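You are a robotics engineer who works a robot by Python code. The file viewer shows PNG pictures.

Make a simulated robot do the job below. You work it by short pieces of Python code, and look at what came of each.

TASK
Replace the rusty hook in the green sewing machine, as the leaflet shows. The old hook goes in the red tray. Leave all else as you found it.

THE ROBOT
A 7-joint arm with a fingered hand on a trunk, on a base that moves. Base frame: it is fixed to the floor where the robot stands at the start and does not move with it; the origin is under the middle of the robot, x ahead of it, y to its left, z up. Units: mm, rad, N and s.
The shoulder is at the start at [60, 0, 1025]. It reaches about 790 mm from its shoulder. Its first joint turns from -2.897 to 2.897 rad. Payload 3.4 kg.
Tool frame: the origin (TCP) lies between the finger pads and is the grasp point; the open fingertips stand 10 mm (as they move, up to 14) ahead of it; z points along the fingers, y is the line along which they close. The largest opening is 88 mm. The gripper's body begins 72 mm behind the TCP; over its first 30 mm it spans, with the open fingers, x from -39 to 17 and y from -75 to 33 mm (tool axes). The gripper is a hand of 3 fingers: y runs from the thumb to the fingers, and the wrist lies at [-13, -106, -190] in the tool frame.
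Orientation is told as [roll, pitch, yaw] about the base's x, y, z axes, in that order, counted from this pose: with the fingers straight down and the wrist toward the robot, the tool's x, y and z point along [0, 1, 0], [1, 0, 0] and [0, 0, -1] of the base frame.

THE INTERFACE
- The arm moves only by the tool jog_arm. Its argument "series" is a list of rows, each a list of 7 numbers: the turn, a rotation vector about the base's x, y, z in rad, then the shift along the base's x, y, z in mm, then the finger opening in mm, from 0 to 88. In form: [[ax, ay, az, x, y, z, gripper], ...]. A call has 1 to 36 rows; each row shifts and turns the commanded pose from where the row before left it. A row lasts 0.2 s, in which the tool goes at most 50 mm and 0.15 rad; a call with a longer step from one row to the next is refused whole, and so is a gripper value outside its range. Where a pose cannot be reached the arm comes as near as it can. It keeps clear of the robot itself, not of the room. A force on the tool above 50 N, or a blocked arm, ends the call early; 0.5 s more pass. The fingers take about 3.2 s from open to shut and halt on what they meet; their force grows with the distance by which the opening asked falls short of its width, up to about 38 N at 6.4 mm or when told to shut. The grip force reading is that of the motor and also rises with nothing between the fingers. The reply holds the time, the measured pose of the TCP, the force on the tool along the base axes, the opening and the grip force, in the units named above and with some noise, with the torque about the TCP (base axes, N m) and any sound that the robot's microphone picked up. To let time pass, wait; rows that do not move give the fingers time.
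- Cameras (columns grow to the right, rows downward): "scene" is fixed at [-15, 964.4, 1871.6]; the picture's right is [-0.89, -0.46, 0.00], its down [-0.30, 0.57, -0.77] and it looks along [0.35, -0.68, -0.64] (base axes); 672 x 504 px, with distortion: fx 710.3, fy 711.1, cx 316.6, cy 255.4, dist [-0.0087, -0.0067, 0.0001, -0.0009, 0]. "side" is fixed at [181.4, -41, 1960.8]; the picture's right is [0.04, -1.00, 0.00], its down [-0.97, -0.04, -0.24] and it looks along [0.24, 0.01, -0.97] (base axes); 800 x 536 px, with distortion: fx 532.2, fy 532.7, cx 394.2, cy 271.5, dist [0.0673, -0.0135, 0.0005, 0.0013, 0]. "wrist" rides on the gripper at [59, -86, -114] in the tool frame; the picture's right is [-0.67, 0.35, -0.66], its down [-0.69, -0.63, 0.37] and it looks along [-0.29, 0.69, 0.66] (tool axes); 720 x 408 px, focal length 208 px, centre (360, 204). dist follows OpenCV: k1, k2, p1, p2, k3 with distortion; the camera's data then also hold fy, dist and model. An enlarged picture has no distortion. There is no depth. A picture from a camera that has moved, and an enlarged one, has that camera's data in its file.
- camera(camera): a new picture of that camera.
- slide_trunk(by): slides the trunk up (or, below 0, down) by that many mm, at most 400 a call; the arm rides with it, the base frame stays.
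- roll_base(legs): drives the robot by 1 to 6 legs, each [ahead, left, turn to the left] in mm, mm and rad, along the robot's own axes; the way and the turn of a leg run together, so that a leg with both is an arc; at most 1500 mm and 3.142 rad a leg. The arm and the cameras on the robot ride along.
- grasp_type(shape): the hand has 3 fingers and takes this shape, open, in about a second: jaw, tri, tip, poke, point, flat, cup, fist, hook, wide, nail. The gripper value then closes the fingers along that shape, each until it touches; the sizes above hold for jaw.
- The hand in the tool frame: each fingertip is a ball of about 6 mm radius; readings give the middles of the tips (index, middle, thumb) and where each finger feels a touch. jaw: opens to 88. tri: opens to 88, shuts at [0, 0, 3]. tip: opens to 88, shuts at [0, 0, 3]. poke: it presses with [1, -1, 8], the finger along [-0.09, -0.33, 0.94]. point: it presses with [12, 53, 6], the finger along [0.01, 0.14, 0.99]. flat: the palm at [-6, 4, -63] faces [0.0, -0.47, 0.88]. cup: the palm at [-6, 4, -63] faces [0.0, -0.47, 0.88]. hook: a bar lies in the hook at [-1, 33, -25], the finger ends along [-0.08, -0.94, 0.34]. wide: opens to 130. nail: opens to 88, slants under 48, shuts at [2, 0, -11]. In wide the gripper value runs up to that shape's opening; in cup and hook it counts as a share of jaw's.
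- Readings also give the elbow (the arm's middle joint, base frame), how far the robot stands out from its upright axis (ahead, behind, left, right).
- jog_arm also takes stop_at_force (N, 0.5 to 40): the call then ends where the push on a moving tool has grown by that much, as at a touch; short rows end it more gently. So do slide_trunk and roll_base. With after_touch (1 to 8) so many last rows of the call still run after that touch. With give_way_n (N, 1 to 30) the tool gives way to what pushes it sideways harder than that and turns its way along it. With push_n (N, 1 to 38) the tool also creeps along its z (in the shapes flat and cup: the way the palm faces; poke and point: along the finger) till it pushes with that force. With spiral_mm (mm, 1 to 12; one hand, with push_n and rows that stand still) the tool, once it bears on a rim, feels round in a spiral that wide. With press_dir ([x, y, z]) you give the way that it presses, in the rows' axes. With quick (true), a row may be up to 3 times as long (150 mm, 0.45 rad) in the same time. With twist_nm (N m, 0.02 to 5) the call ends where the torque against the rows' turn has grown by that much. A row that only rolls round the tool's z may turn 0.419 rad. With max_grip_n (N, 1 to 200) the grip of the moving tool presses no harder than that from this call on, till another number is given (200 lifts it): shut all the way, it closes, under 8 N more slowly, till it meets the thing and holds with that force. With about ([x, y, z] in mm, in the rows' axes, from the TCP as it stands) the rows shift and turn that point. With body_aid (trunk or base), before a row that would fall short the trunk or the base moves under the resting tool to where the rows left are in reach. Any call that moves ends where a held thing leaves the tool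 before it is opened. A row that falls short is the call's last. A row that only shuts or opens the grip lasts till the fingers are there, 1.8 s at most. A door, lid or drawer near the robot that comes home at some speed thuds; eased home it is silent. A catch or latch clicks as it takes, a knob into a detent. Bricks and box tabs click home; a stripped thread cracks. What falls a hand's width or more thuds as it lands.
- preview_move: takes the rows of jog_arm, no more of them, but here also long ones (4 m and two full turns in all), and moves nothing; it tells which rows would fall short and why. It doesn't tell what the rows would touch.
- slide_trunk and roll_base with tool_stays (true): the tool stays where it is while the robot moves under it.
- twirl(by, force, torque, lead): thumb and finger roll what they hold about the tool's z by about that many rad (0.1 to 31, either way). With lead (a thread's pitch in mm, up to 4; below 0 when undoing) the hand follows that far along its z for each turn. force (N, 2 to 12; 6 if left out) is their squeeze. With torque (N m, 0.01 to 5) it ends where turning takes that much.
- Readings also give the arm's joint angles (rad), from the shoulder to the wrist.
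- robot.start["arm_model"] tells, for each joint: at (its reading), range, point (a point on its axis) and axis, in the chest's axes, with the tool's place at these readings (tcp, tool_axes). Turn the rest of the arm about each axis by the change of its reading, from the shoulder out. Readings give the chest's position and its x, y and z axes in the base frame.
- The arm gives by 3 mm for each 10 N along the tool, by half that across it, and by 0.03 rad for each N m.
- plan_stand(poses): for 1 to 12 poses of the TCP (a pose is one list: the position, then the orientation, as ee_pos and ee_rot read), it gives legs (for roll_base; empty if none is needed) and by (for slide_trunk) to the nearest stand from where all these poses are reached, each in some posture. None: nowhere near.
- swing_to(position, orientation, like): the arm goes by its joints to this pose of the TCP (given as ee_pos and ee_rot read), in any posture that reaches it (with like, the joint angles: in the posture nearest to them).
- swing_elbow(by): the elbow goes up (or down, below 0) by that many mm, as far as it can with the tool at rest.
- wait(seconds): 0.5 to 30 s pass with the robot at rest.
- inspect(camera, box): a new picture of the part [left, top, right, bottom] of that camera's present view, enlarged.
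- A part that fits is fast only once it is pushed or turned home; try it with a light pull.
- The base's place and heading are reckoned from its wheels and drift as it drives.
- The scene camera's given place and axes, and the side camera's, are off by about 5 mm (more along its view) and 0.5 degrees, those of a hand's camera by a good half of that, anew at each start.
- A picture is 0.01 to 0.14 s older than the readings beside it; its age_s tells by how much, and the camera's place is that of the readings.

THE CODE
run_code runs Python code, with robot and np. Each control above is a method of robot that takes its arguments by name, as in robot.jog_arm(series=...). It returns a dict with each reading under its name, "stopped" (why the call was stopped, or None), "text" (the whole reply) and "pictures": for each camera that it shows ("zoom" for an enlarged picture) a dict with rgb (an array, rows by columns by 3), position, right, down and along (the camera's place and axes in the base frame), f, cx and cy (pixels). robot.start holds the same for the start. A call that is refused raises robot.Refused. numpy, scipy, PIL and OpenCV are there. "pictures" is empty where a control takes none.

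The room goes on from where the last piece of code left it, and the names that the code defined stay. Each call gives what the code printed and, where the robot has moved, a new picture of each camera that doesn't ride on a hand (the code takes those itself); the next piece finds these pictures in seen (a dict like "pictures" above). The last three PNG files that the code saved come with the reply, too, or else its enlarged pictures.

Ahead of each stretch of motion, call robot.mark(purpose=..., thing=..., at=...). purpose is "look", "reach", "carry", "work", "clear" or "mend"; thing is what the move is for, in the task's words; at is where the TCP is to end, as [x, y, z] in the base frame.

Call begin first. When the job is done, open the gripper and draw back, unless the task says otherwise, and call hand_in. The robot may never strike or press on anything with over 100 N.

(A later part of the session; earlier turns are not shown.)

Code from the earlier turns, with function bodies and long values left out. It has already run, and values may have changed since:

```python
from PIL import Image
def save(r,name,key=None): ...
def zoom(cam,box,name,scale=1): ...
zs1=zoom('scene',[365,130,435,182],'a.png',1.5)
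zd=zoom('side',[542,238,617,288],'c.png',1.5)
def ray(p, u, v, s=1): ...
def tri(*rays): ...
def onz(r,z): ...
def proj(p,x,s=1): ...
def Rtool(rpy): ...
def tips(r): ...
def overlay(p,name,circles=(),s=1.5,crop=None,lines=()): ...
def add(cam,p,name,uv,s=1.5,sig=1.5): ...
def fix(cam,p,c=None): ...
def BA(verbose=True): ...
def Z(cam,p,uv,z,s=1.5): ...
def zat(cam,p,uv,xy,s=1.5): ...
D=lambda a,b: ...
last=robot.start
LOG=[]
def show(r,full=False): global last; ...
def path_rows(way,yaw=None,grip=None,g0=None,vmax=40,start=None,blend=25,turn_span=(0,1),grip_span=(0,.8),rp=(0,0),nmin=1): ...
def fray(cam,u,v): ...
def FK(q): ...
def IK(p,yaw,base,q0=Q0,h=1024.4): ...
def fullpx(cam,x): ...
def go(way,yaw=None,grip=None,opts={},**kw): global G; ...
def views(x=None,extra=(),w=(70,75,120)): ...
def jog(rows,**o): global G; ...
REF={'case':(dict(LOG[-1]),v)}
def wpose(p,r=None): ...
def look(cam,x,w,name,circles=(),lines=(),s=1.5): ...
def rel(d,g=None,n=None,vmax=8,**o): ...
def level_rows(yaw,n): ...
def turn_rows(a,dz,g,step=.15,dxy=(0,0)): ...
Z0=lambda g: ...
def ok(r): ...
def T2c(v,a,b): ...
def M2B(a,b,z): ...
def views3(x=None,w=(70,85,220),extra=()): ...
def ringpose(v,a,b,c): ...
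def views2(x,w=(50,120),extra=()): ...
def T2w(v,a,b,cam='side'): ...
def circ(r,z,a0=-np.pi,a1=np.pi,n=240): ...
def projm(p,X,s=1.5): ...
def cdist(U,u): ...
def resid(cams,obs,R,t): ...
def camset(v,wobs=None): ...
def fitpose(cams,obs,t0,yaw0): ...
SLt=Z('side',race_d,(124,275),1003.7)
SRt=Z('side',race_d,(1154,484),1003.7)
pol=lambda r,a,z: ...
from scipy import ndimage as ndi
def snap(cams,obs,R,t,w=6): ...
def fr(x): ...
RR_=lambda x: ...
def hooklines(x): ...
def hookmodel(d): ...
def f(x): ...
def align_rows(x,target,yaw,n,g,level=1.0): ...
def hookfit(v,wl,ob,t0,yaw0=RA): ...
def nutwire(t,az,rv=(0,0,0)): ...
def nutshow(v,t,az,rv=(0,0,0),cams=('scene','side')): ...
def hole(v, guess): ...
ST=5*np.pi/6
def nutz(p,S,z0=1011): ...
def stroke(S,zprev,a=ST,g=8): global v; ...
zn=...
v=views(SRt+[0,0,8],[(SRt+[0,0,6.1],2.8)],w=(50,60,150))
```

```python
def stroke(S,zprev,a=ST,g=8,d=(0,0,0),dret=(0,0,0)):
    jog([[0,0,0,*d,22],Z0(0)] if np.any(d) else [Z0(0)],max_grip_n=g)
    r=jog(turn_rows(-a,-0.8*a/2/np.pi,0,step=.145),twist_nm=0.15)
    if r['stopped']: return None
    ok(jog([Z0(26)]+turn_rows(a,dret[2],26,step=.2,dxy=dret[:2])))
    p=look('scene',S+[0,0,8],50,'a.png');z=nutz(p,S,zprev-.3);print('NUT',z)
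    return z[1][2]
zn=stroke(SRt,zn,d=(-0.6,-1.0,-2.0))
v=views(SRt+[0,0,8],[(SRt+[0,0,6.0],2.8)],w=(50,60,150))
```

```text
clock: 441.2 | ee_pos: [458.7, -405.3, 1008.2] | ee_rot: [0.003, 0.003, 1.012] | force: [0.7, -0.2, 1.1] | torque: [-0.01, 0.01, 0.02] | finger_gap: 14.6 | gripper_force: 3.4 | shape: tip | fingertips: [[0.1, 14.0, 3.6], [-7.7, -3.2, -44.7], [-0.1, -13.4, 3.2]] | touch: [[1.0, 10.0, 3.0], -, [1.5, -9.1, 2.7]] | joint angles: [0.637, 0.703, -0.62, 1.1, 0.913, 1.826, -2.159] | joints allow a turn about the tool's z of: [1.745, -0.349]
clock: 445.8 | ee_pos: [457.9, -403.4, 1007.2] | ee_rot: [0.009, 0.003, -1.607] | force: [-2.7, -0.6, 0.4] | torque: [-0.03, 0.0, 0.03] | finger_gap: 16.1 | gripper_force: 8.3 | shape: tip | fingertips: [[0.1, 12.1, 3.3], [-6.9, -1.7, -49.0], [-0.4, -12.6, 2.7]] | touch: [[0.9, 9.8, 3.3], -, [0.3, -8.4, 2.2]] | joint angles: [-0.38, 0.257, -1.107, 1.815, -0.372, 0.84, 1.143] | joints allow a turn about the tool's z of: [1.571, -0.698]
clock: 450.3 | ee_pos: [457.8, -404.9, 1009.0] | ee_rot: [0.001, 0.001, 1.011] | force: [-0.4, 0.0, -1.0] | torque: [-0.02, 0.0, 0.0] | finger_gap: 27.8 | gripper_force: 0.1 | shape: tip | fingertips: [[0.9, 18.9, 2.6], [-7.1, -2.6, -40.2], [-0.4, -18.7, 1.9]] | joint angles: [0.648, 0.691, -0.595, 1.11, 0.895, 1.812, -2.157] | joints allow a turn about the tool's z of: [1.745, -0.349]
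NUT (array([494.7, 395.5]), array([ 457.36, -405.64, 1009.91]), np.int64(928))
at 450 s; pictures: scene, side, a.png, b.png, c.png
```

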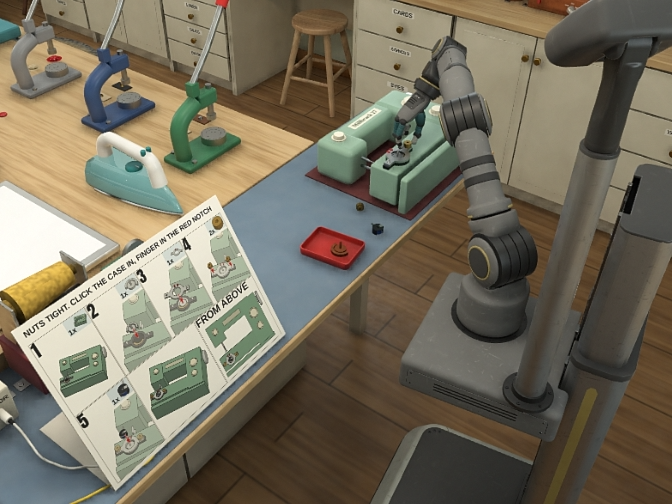

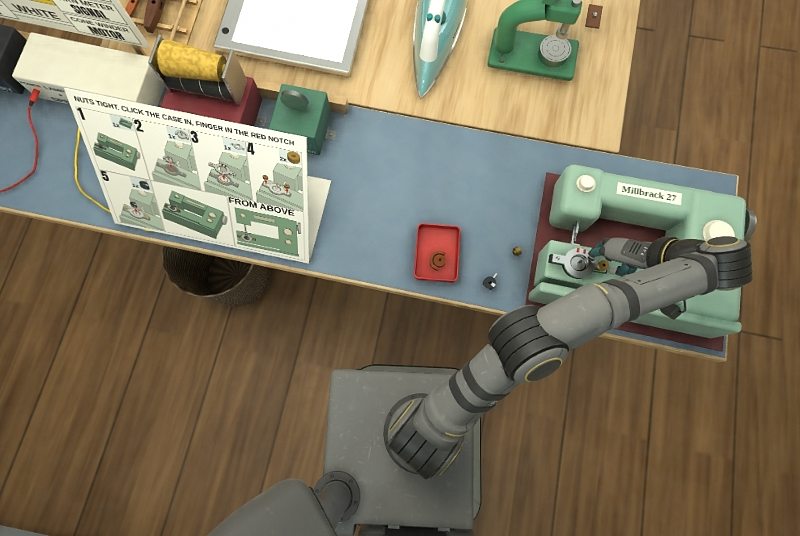

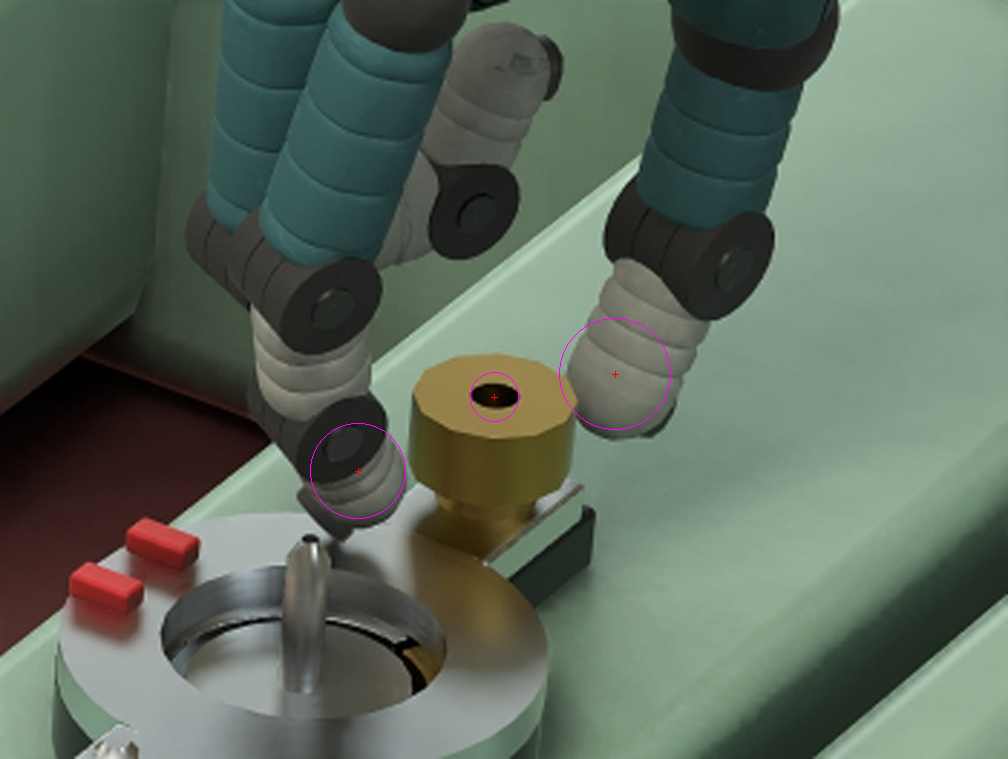

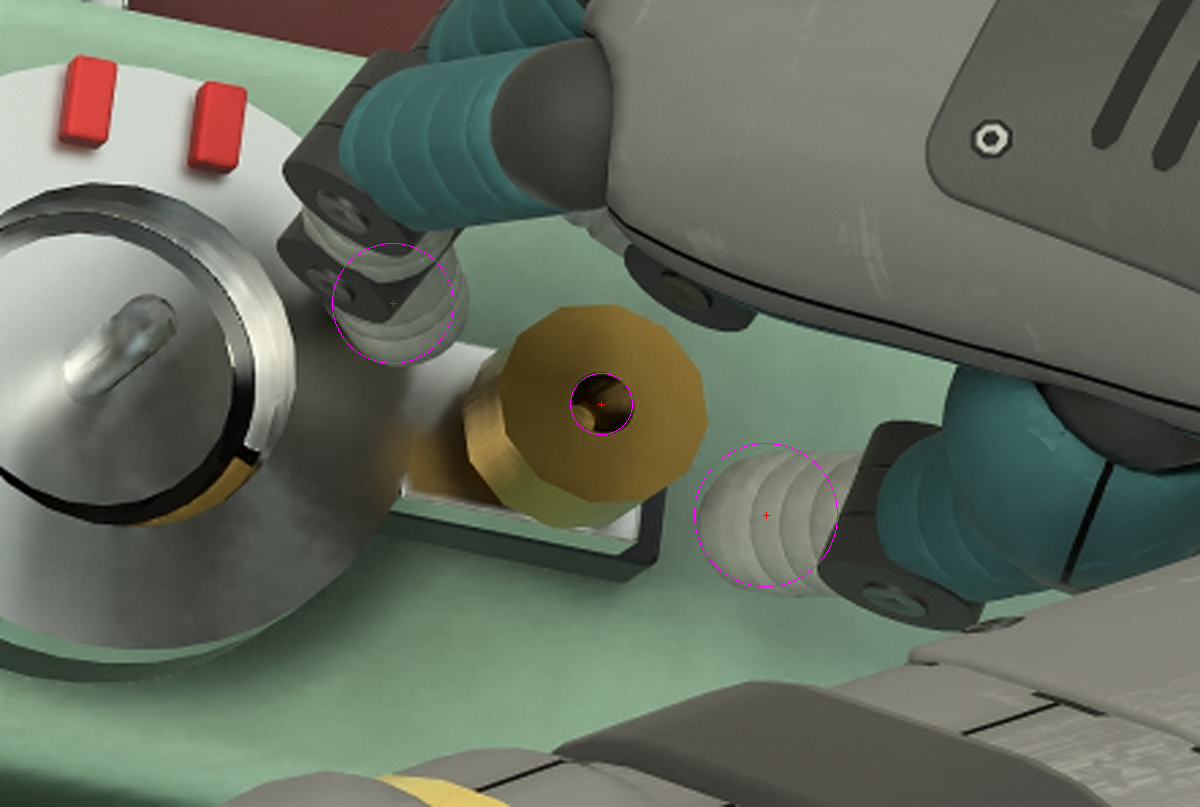

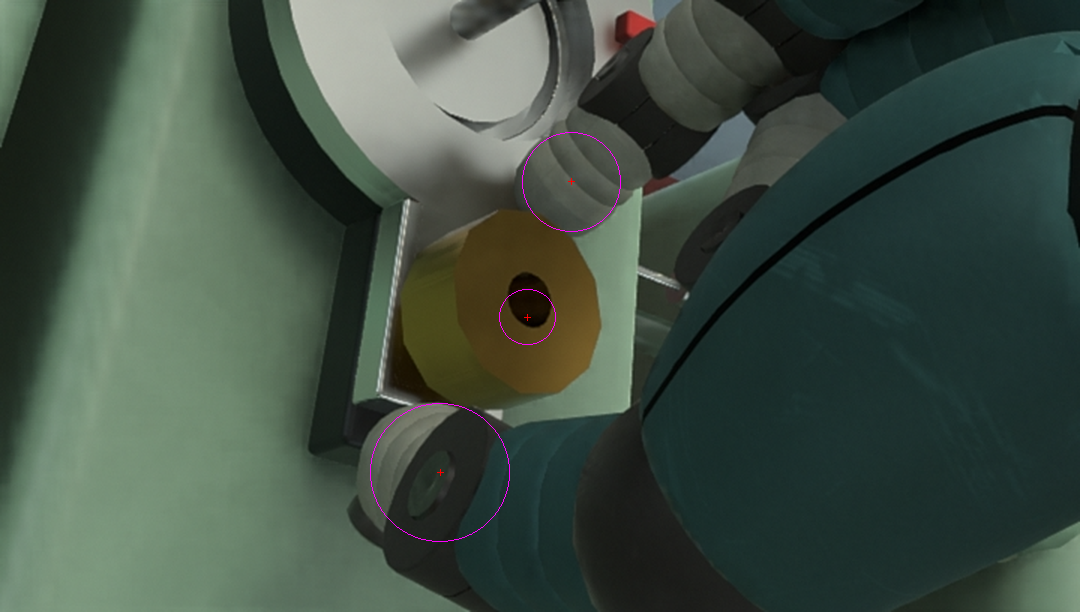

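```python
jog([[0,0,0,-0.3,-0.8,0,22],Z0(0)],max_grip_n=13)
r=jog(turn_rows(-ST,-0.25,0,step=.11),twist_nm=0.13)
v=views(SRt+[0,0,8],[(SRt+[0,0,6.0],2.8)],w=(50,60,150))
```

```text
clock: 452.0 | ee_pos: [458.7, -405.5, 1008.6] | ee_rot: [0.002, 0.002, 1.008] | force: [1.2, -0.4, 0.3] | torque: [0.01, -0.02, -0.04] | finger_gap: 15.8 | gripper_force: 7.8 | shape: tip | fingertips: [[1.2, 12.9, 2.3], [-7.1, -3.1, -47.1], [0.4, -12.6, 1.9]] | touch: [[2.0, 9.6, 3.4], -, [-1.1, -8.3, 1.9]] | joint angles: [0.651, 0.696, -0.593, 1.101, 0.897, 1.817, -2.154] | joints allow a turn about the tool's z of: [1.745, -0.349]
clock: 457.6 | ee_pos: [456.0, -405.4, 1007.8] | ee_rot: [0.008, -0.002, -1.603] | force: [-1.1, 1.4, -0.3] | torque: [0.02, -0.06, 0.07] | finger_gap: 16.1 | gripper_force: 10.6 | shape: tip | fingertips: [[0.0, 12.0, 3.1], [-6.8, -1.9, -48.3], [1.6, -12.8, 2.3]] | touch: [[1.1, 8.1, 2.5], -, [1.0, -8.7, 2.0]] | joint angles: [-0.424, 0.276, -1.168, 1.817, -0.34, 0.829, 1.112] | joints allow a turn about the tool's z of: [1.571, -0.698]
at 458 s; pictures: scene, side, a.png, b.png, c.png
```

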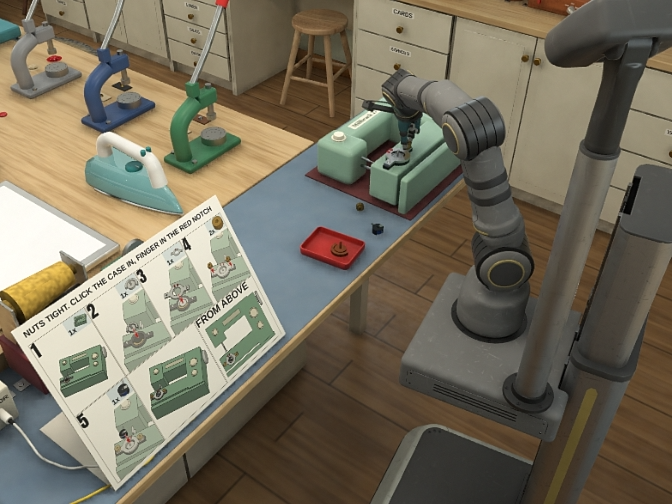

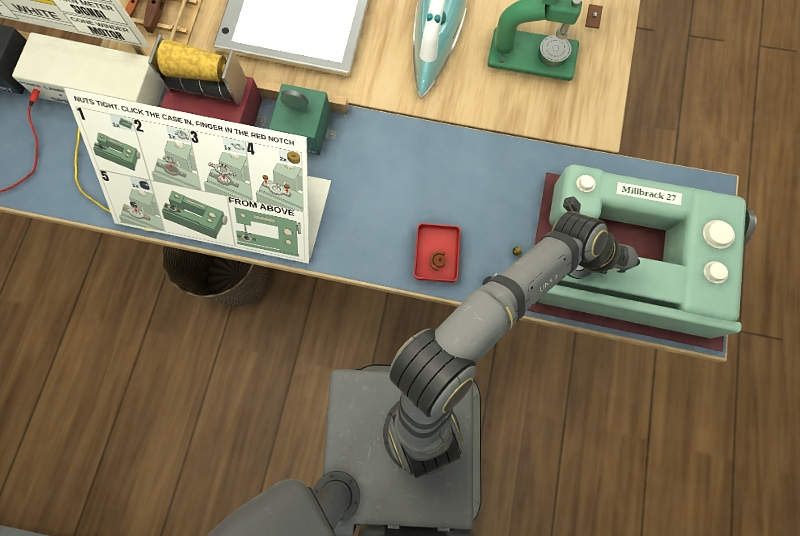

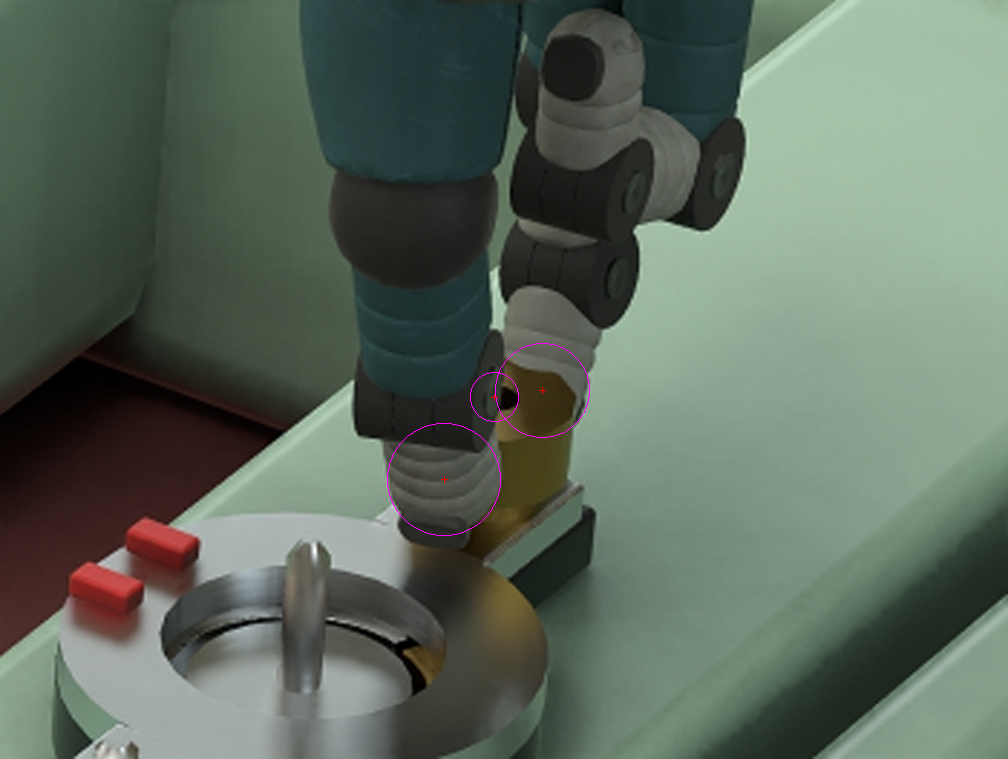

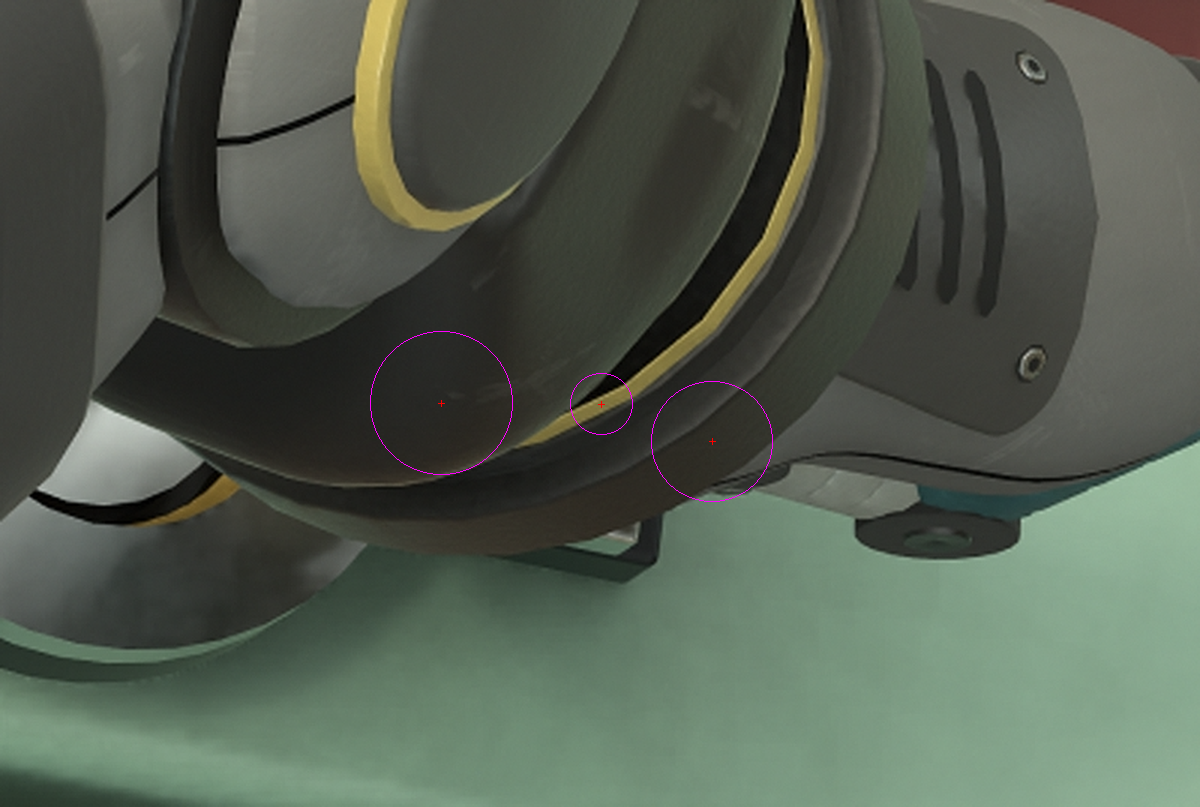

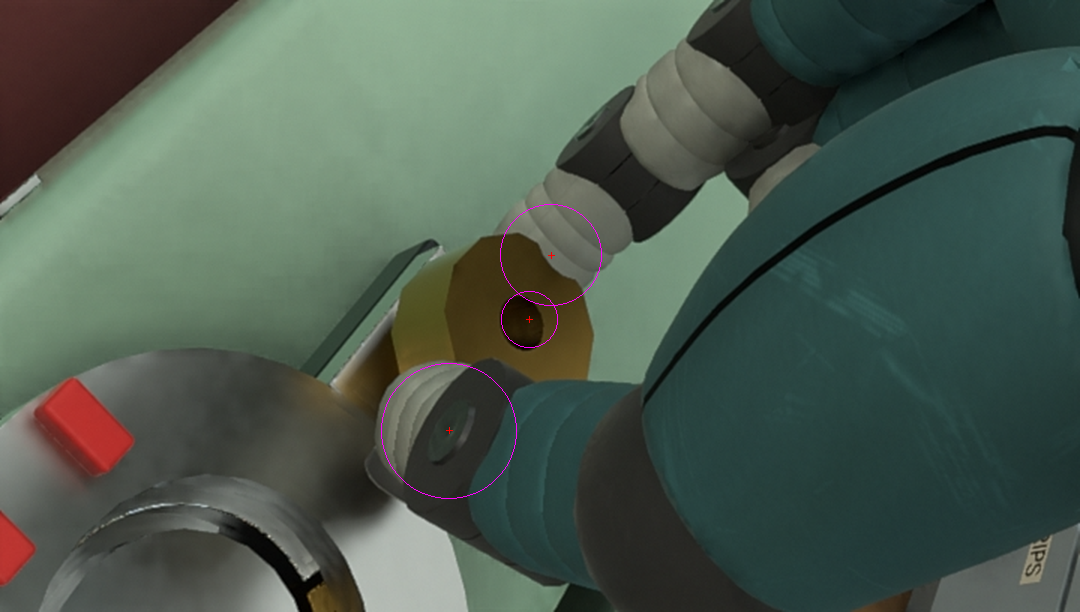

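```python
def nutang(cam,p,S,z,name=None,cen=None):
    q=fix(cam,p);c=np.array([S[0],S[1],z]) if cen is None else Z(cam,p,cen,z)
    g=np.arange(-14,14,.05);X,Y=np.meshgrid(g,g)
    P=np.stack([c[0]-Y,c[1]-X,np.full_like(X,z)],-1).reshape(-1,3)
    U=(projm(q,P)+.5)/1.5-.5;im=np.array(p['rgb'],float)
    out=np.stack([ndi.map_coordinates(im[...,k],[U[:,1],U[:,0]],order=1,mode='nearest') for k in range(3)],-1).reshape(len(g),len(g),3)
    return np.clip(out*1.6,0,255).astype(np.uint8)
A0=nutang('wrist',v[2],SRt,1009.7);B0=nutang('scene',v[0],SRt,1009.7)
r=jog(turn_rows(-0.26,0,0,step=.07),twist_nm=0.13)
v=views(SRt+[0,0,8],[(SRt+[0,0,6.0],2.8)],w=(50,60,150))
A1=nutang('wrist',v[2],SRt,1009.7);B1=nutang('scene',v[0],SRt,1009.7)
Image.fromarray(np.vstack([np.hstack([A0,A1]),np.hstack([B0,B1])])).save('n.png')
```

```text
clock: 459.1 | ee_pos: [456.4, -405.1, 1008.2] | ee_rot: [0.006, 0.0, -1.866] | force: [-0.4, 1.7, 1.0] | torque: [0.0, 0.0, 0.04] | finger_gap: 12.8 | gripper_force: 5.8 | shape: tip | fingertips: [[0.4, 12.6, 2.8], [-6.8, -1.9, -48.3], [0.4, -12.3, 2.7]] | touch: [[0.4, 7.8, 3.2], -, [-0.1, -8.6, 3.0]] | joint angles: [-0.37, 0.422, -1.155, 1.703, -0.237, 0.993, 1.274] | joints allow a turn about the tool's z of: [1.222, -0.873]
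at 459 s; pictures: scene, side, b.png, c.png, n.png
```

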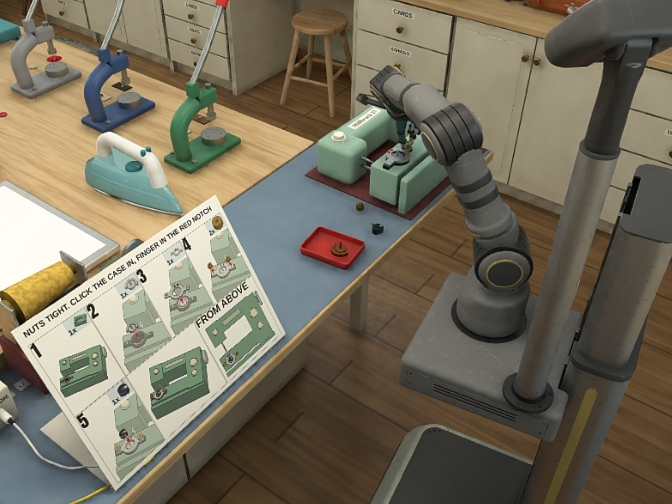

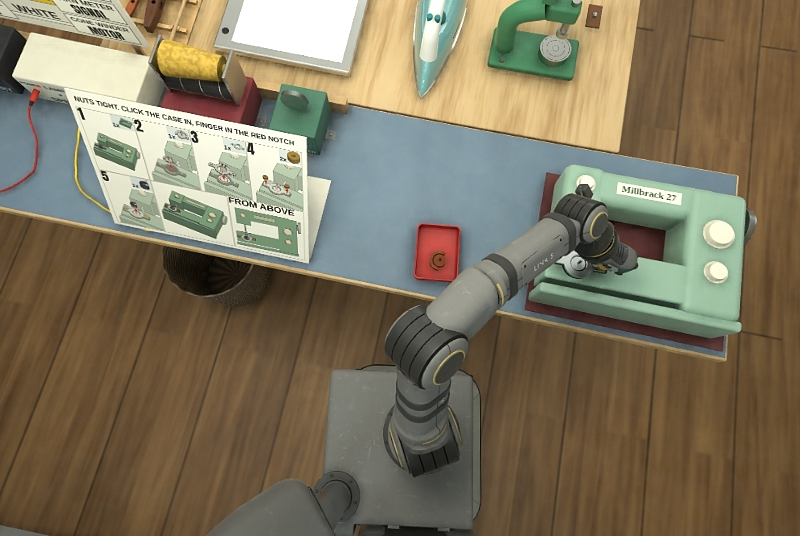

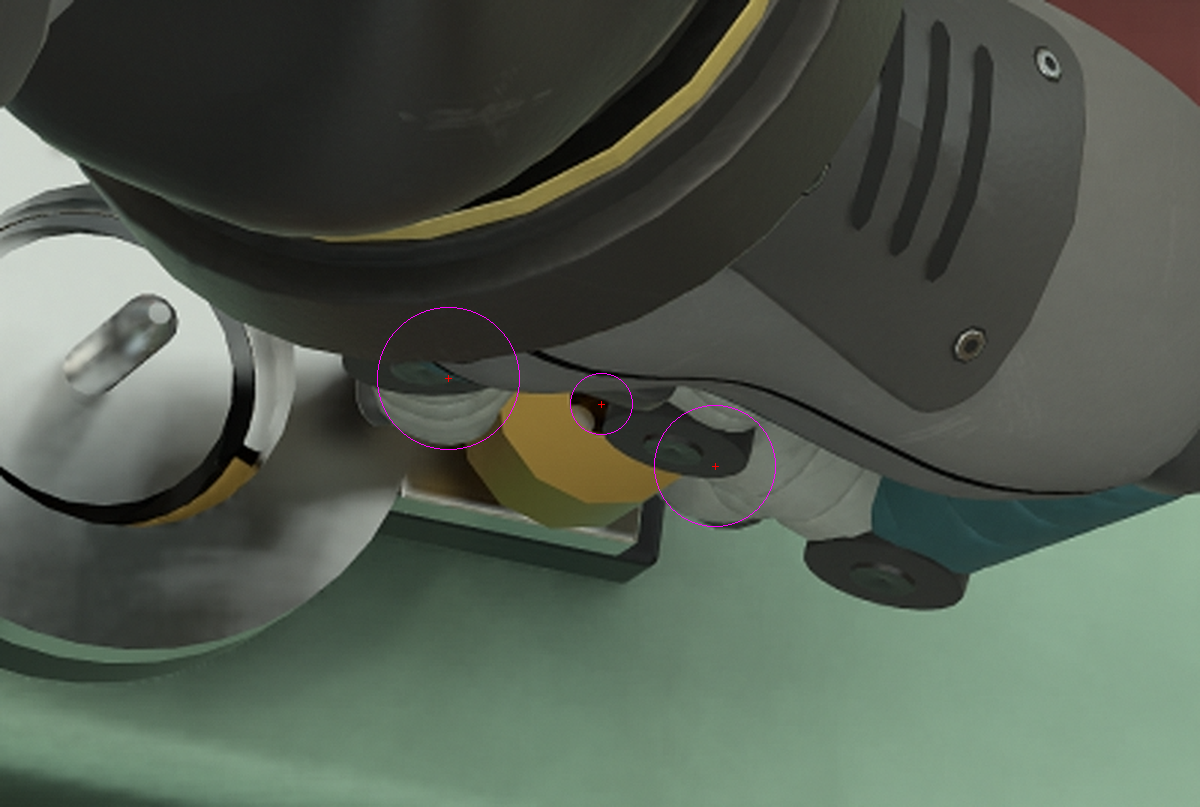

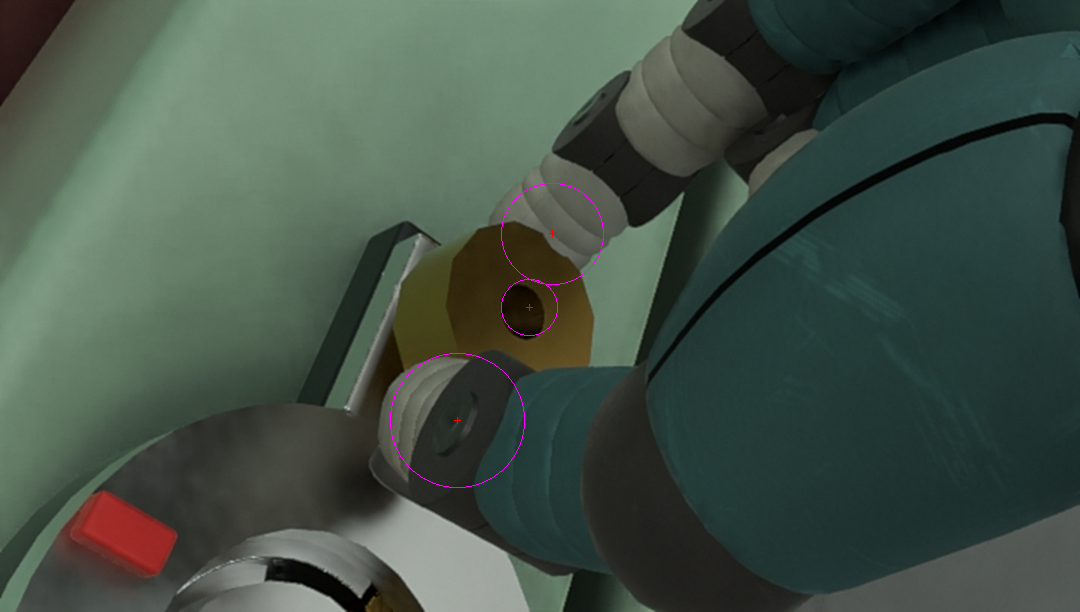

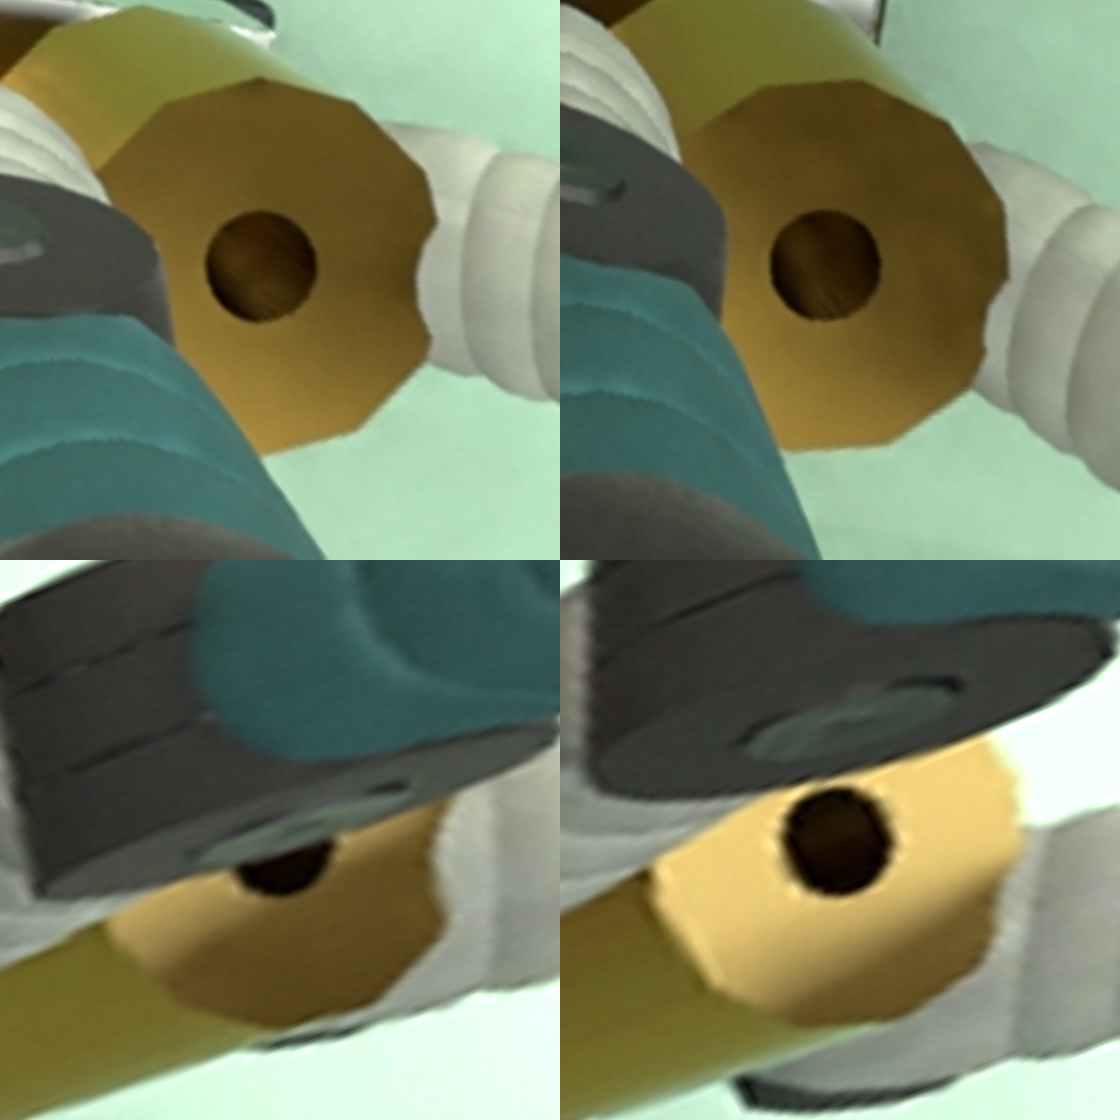

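```python
ok(jog([Z0(26)]+turn_rows(2.62,-0.3,26,step=.2,dxy=(0.3,0.0))))
v=views(SRt+[0,0,8],[(SRt+[0,0,6.0],2.8)],w=(50,60,150))
print(nutz(v[0],SRt,1009.7))
A0=nutang('side',v[1],SRt,1009.7);A1=nutang('side',zd,SRt,1009.7);A2=nutang('side',zd,SLt,1009.7)
Image.fromarray(np.hstack([A0,A1,A2])).save('n.png')
```

```text
clock: 463.9 | ee_pos: [456.4, -406.4, 1007.3] | ee_rot: [0.005, 0.0, 0.753] | force: [0.0, -0.9, -0.1] | torque: [0.0, -0.02, 0.0] | finger_gap: 25.2 | gripper_force: 0.0 | shape: tip | fingertips: [[0.1, 19.1, 3.3], [-7.5, -3.4, -38.9], [-0.4, -18.6, 3.1]] | joint angles: [0.564, 0.607, -0.698, 1.283, 0.963, 1.67, -2.019] | joints allow a turn about the tool's z of: [1.396, -0.524]
(array([494.4, 397.9]), array([ 457.36, -405.64, 1009.59]), np.int64(940))
at 464 s; pictures: scene, side, b.png, c.png, n.png
```

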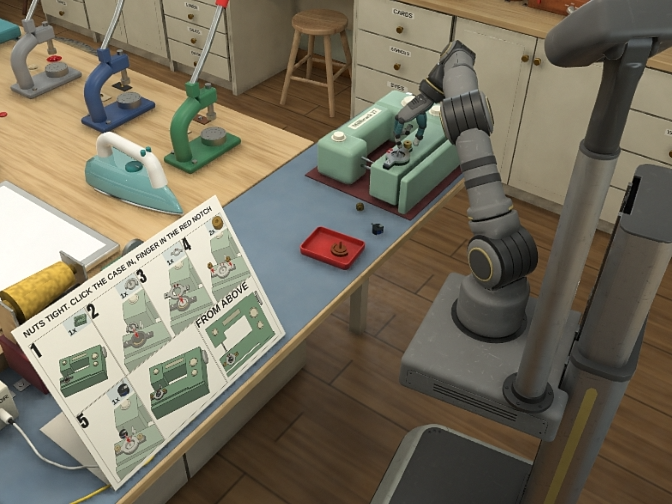

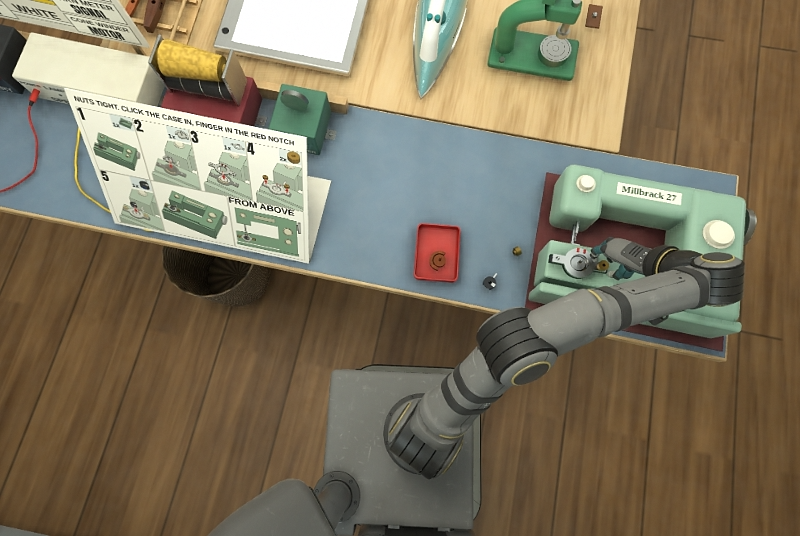

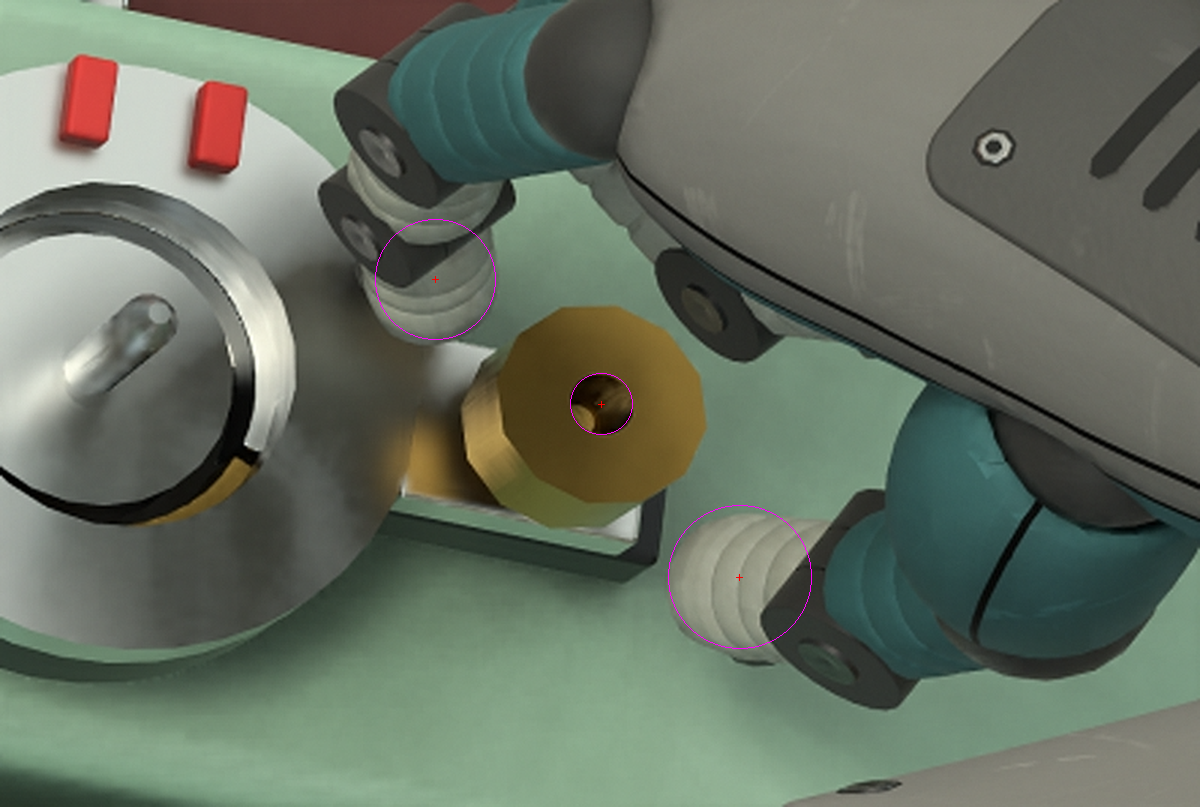

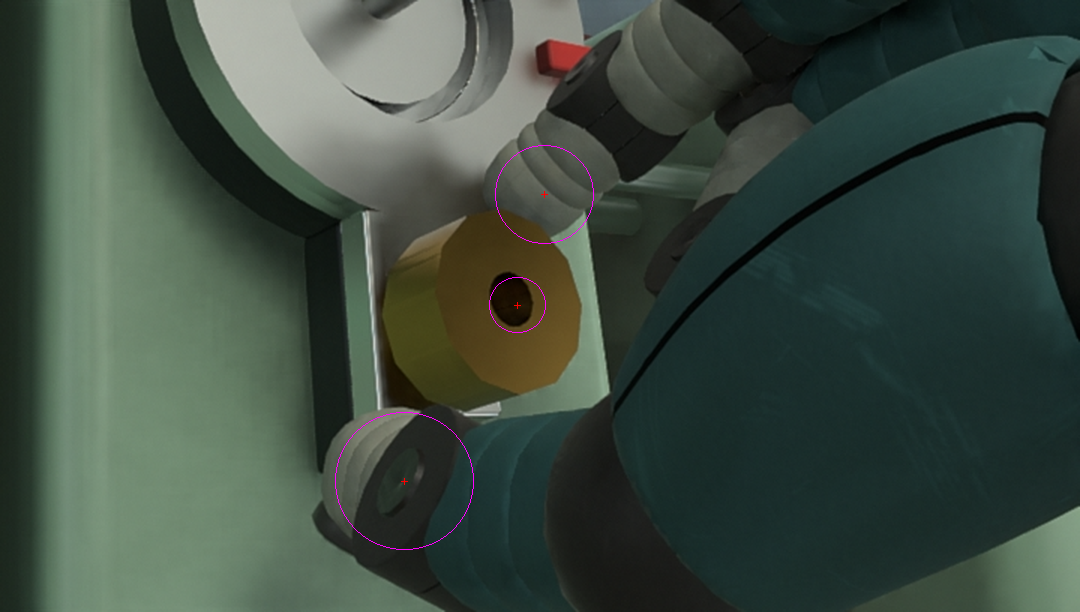

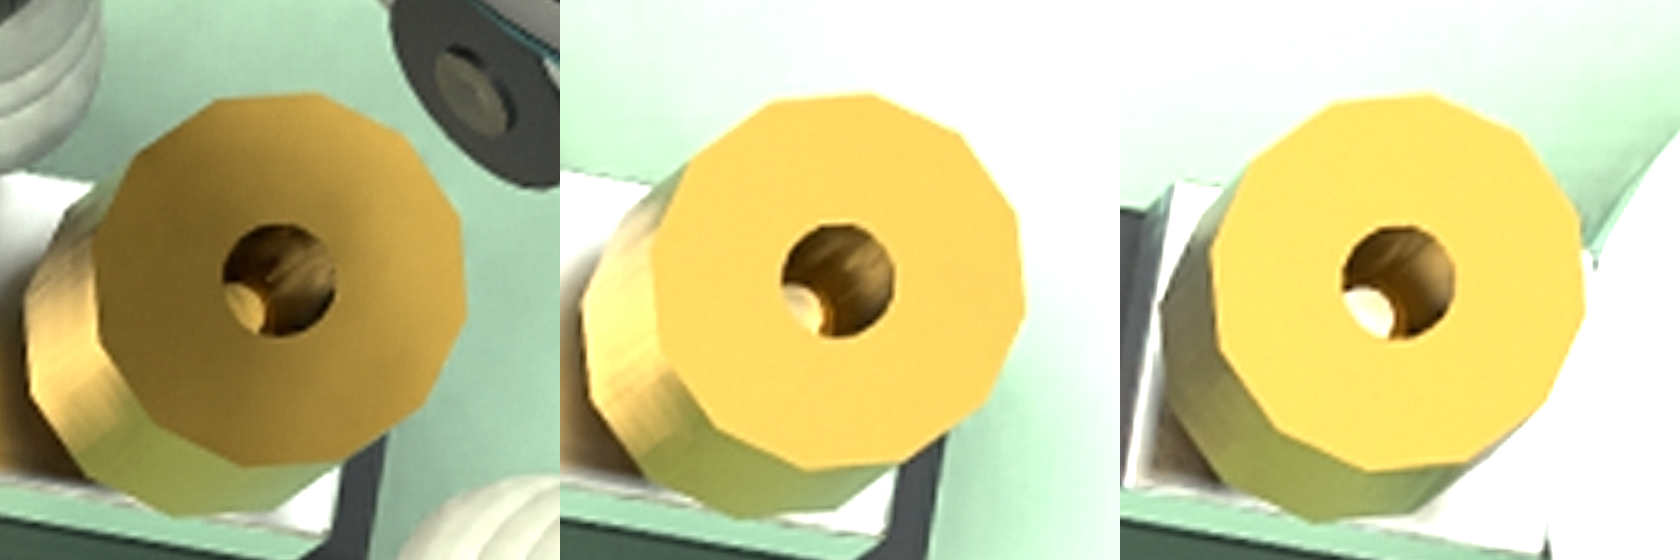

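```python
jog([[0,0,0,0.6,0.5,0,22],Z0(0),Z0(0)],max_grip_n=14)
r=jog(turn_rows(-0.42,0,0,step=.07),twist_nm=0.15)
v=views(SRt+[0,0,8],[(SRt+[0,0,6.0],2.8)],w=(50,60,150))
print(nutz(v[0],SRt,1009.7))
A3=nutang('side',v[1],SRt,1009.7)
Image.fromarray(np.hstack([A0,A3])).save('n.png')
```

```text
clock: 464.9 | ee_pos: [457.8, -406.3, 1008.4] | ee_rot: [0.005, 0.0, 0.753] | force: [0.4, -1.6, -0.1] | mean force: [-0.49, -1.36, 0.04] | torque: [0.02, 0.03, -0.07] | finger_gap: 17.5 | gripper_force: 14.2 | shape: tip | fingertips: [[1.4, 13.2, 3.1], [-7.0, -3.8, -46.3], [0.2, -12.4, 1.8]] | touch: [[2.1, 9.4, 3.3], -, [-0.8, -9.6, 2.7]] | joint angles: [0.56, 0.606, -0.696, 1.279, 0.963, 1.669, -2.014] | joints allow a turn about the tool's z of: [1.396, -0.524]
clock: 466.9 | ee_pos: [458.1, -406.1, 1008.2] | ee_rot: [0.007, -0.001, 0.331] | force: [-1.7, -0.8, 1.3] | torque: [-0.04, 0.02, 0.02] | finger_gap: 17.0 | gripper_force: 13.8 | shape: tip | fingertips: [[0.7, 12.0, 1.9], [-6.6, -2.3, -49.1], [-1.2, -13.1, 1.8]] | touch: [[0.2, 8.9, 2.0], -, [-1.5, -9.0, 2.3]] | joint angles: [0.428, 0.433, -0.777, 1.541, 0.974, 1.36, -1.738] | joints allow a turn about the tool's z of: [1.047, -1.047]
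(array([494.5, 398.1]), array([ 457.36, -405.64, 1009.57]), np.int64(944))
at 467 s; pictures: scene, side, b.png, c.png, n.png
```

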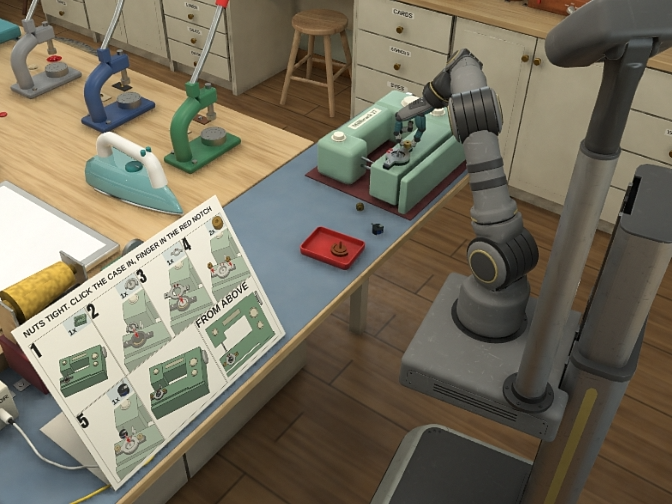

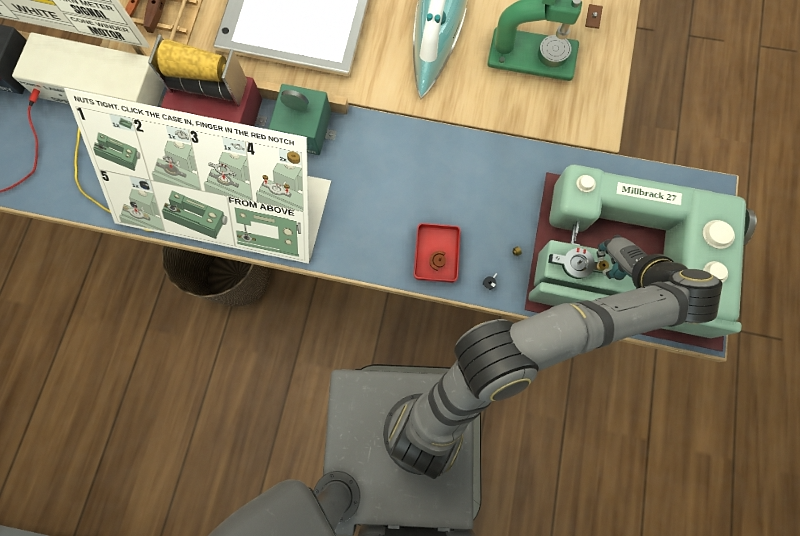

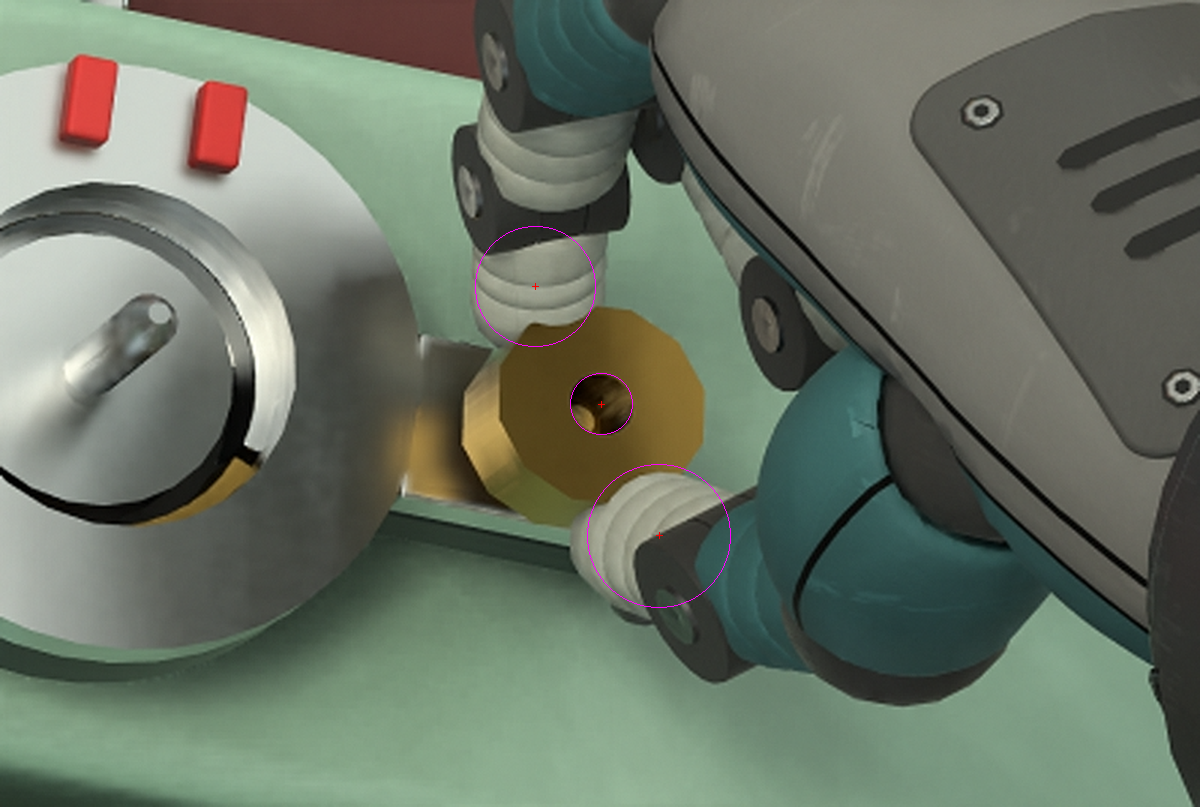

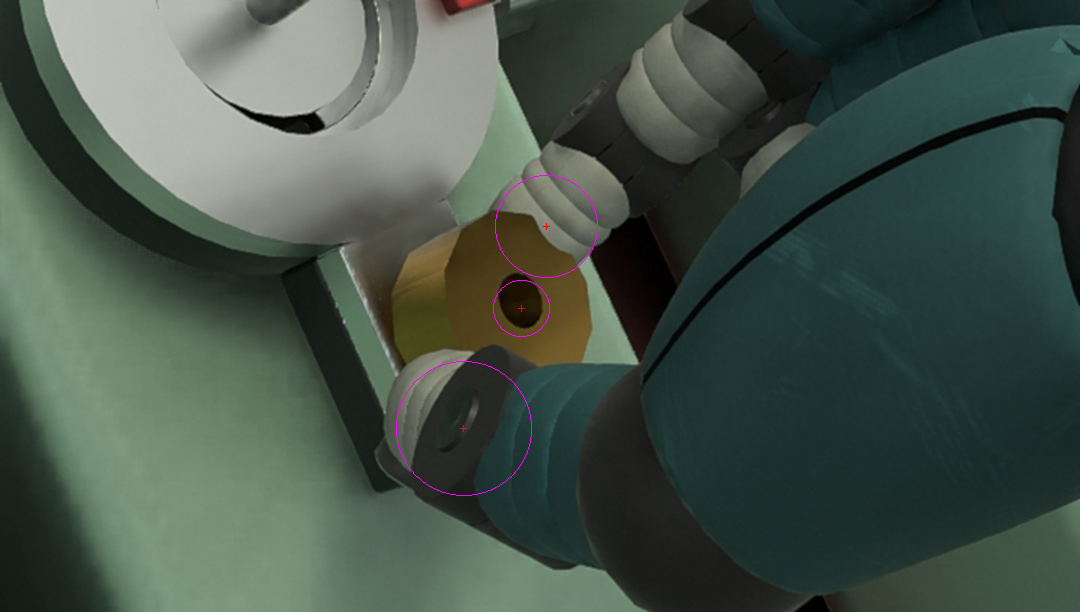

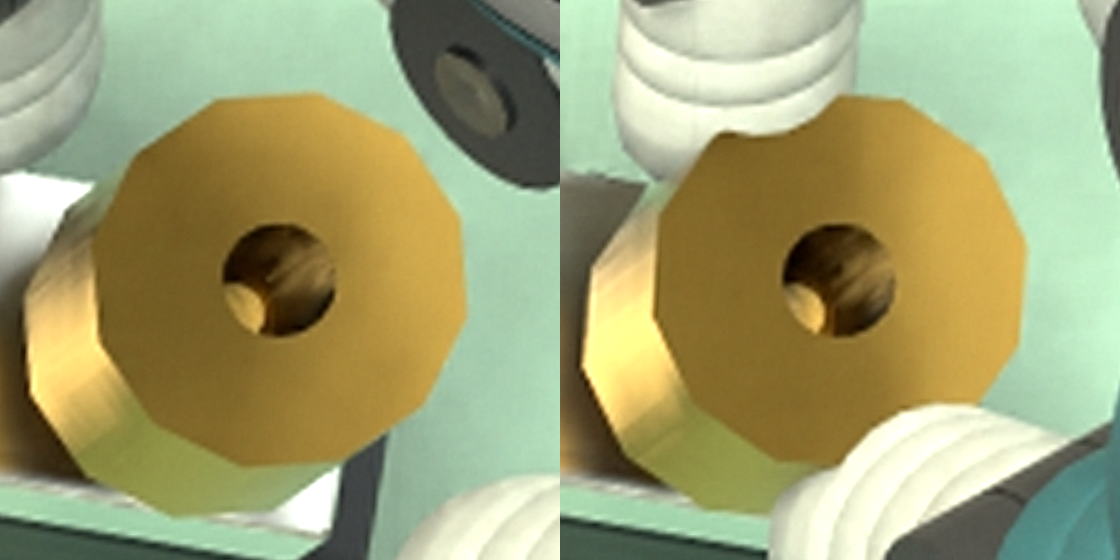

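```python
W0=nutang('wrist',v[2],SRt,1009.6);S0=nutang('scene',v[0],SRt,1009.6)
r=jog(turn_rows(-0.36,0,0,step=.08),twist_nm=0.13)
v=views(SRt+[0,0,8],[(SRt+[0,0,6.0],2.8)],w=(50,60,150))
print(nutz(v[0],SRt,1009.7))
W1=nutang('wrist',v[2],SRt,1009.6);S1=nutang('scene',v[0],SRt,1009.6)
Image.fromarray(np.vstack([np.hstack([W0,W1]),np.hstack([S0,S1])])).save('n.png')
```

```text
clock: 468.6 | ee_pos: [458.0, -406.0, 1008.1] | ee_rot: [0.009, -0.005, -0.03] | force: [-4.3, 1.6, 1.2] | torque: [0.01, 0.04, 0.05] | finger_gap: 17.0 | gripper_force: 14.5 | shape: tip | fingertips: [[0.7, 12.0, 1.9], [-6.6, -2.3, -49.1], [-1.2, -13.1, 1.8]] | touch: [[-0.1, 8.4, 2.4], -, [-0.5, -8.9, 2.4]] | joint angles: [0.274, 0.283, -0.846, 1.726, 0.911, 1.058, -1.438] | joints allow a turn about the tool's z of: [0.698, -1.396]
(array([494.5, 398.4]), array([ 457.36, -405.64, 1009.53]), np.int64(936))
at 469 s; pictures: scene, side, b.png, c.png, n.png
```

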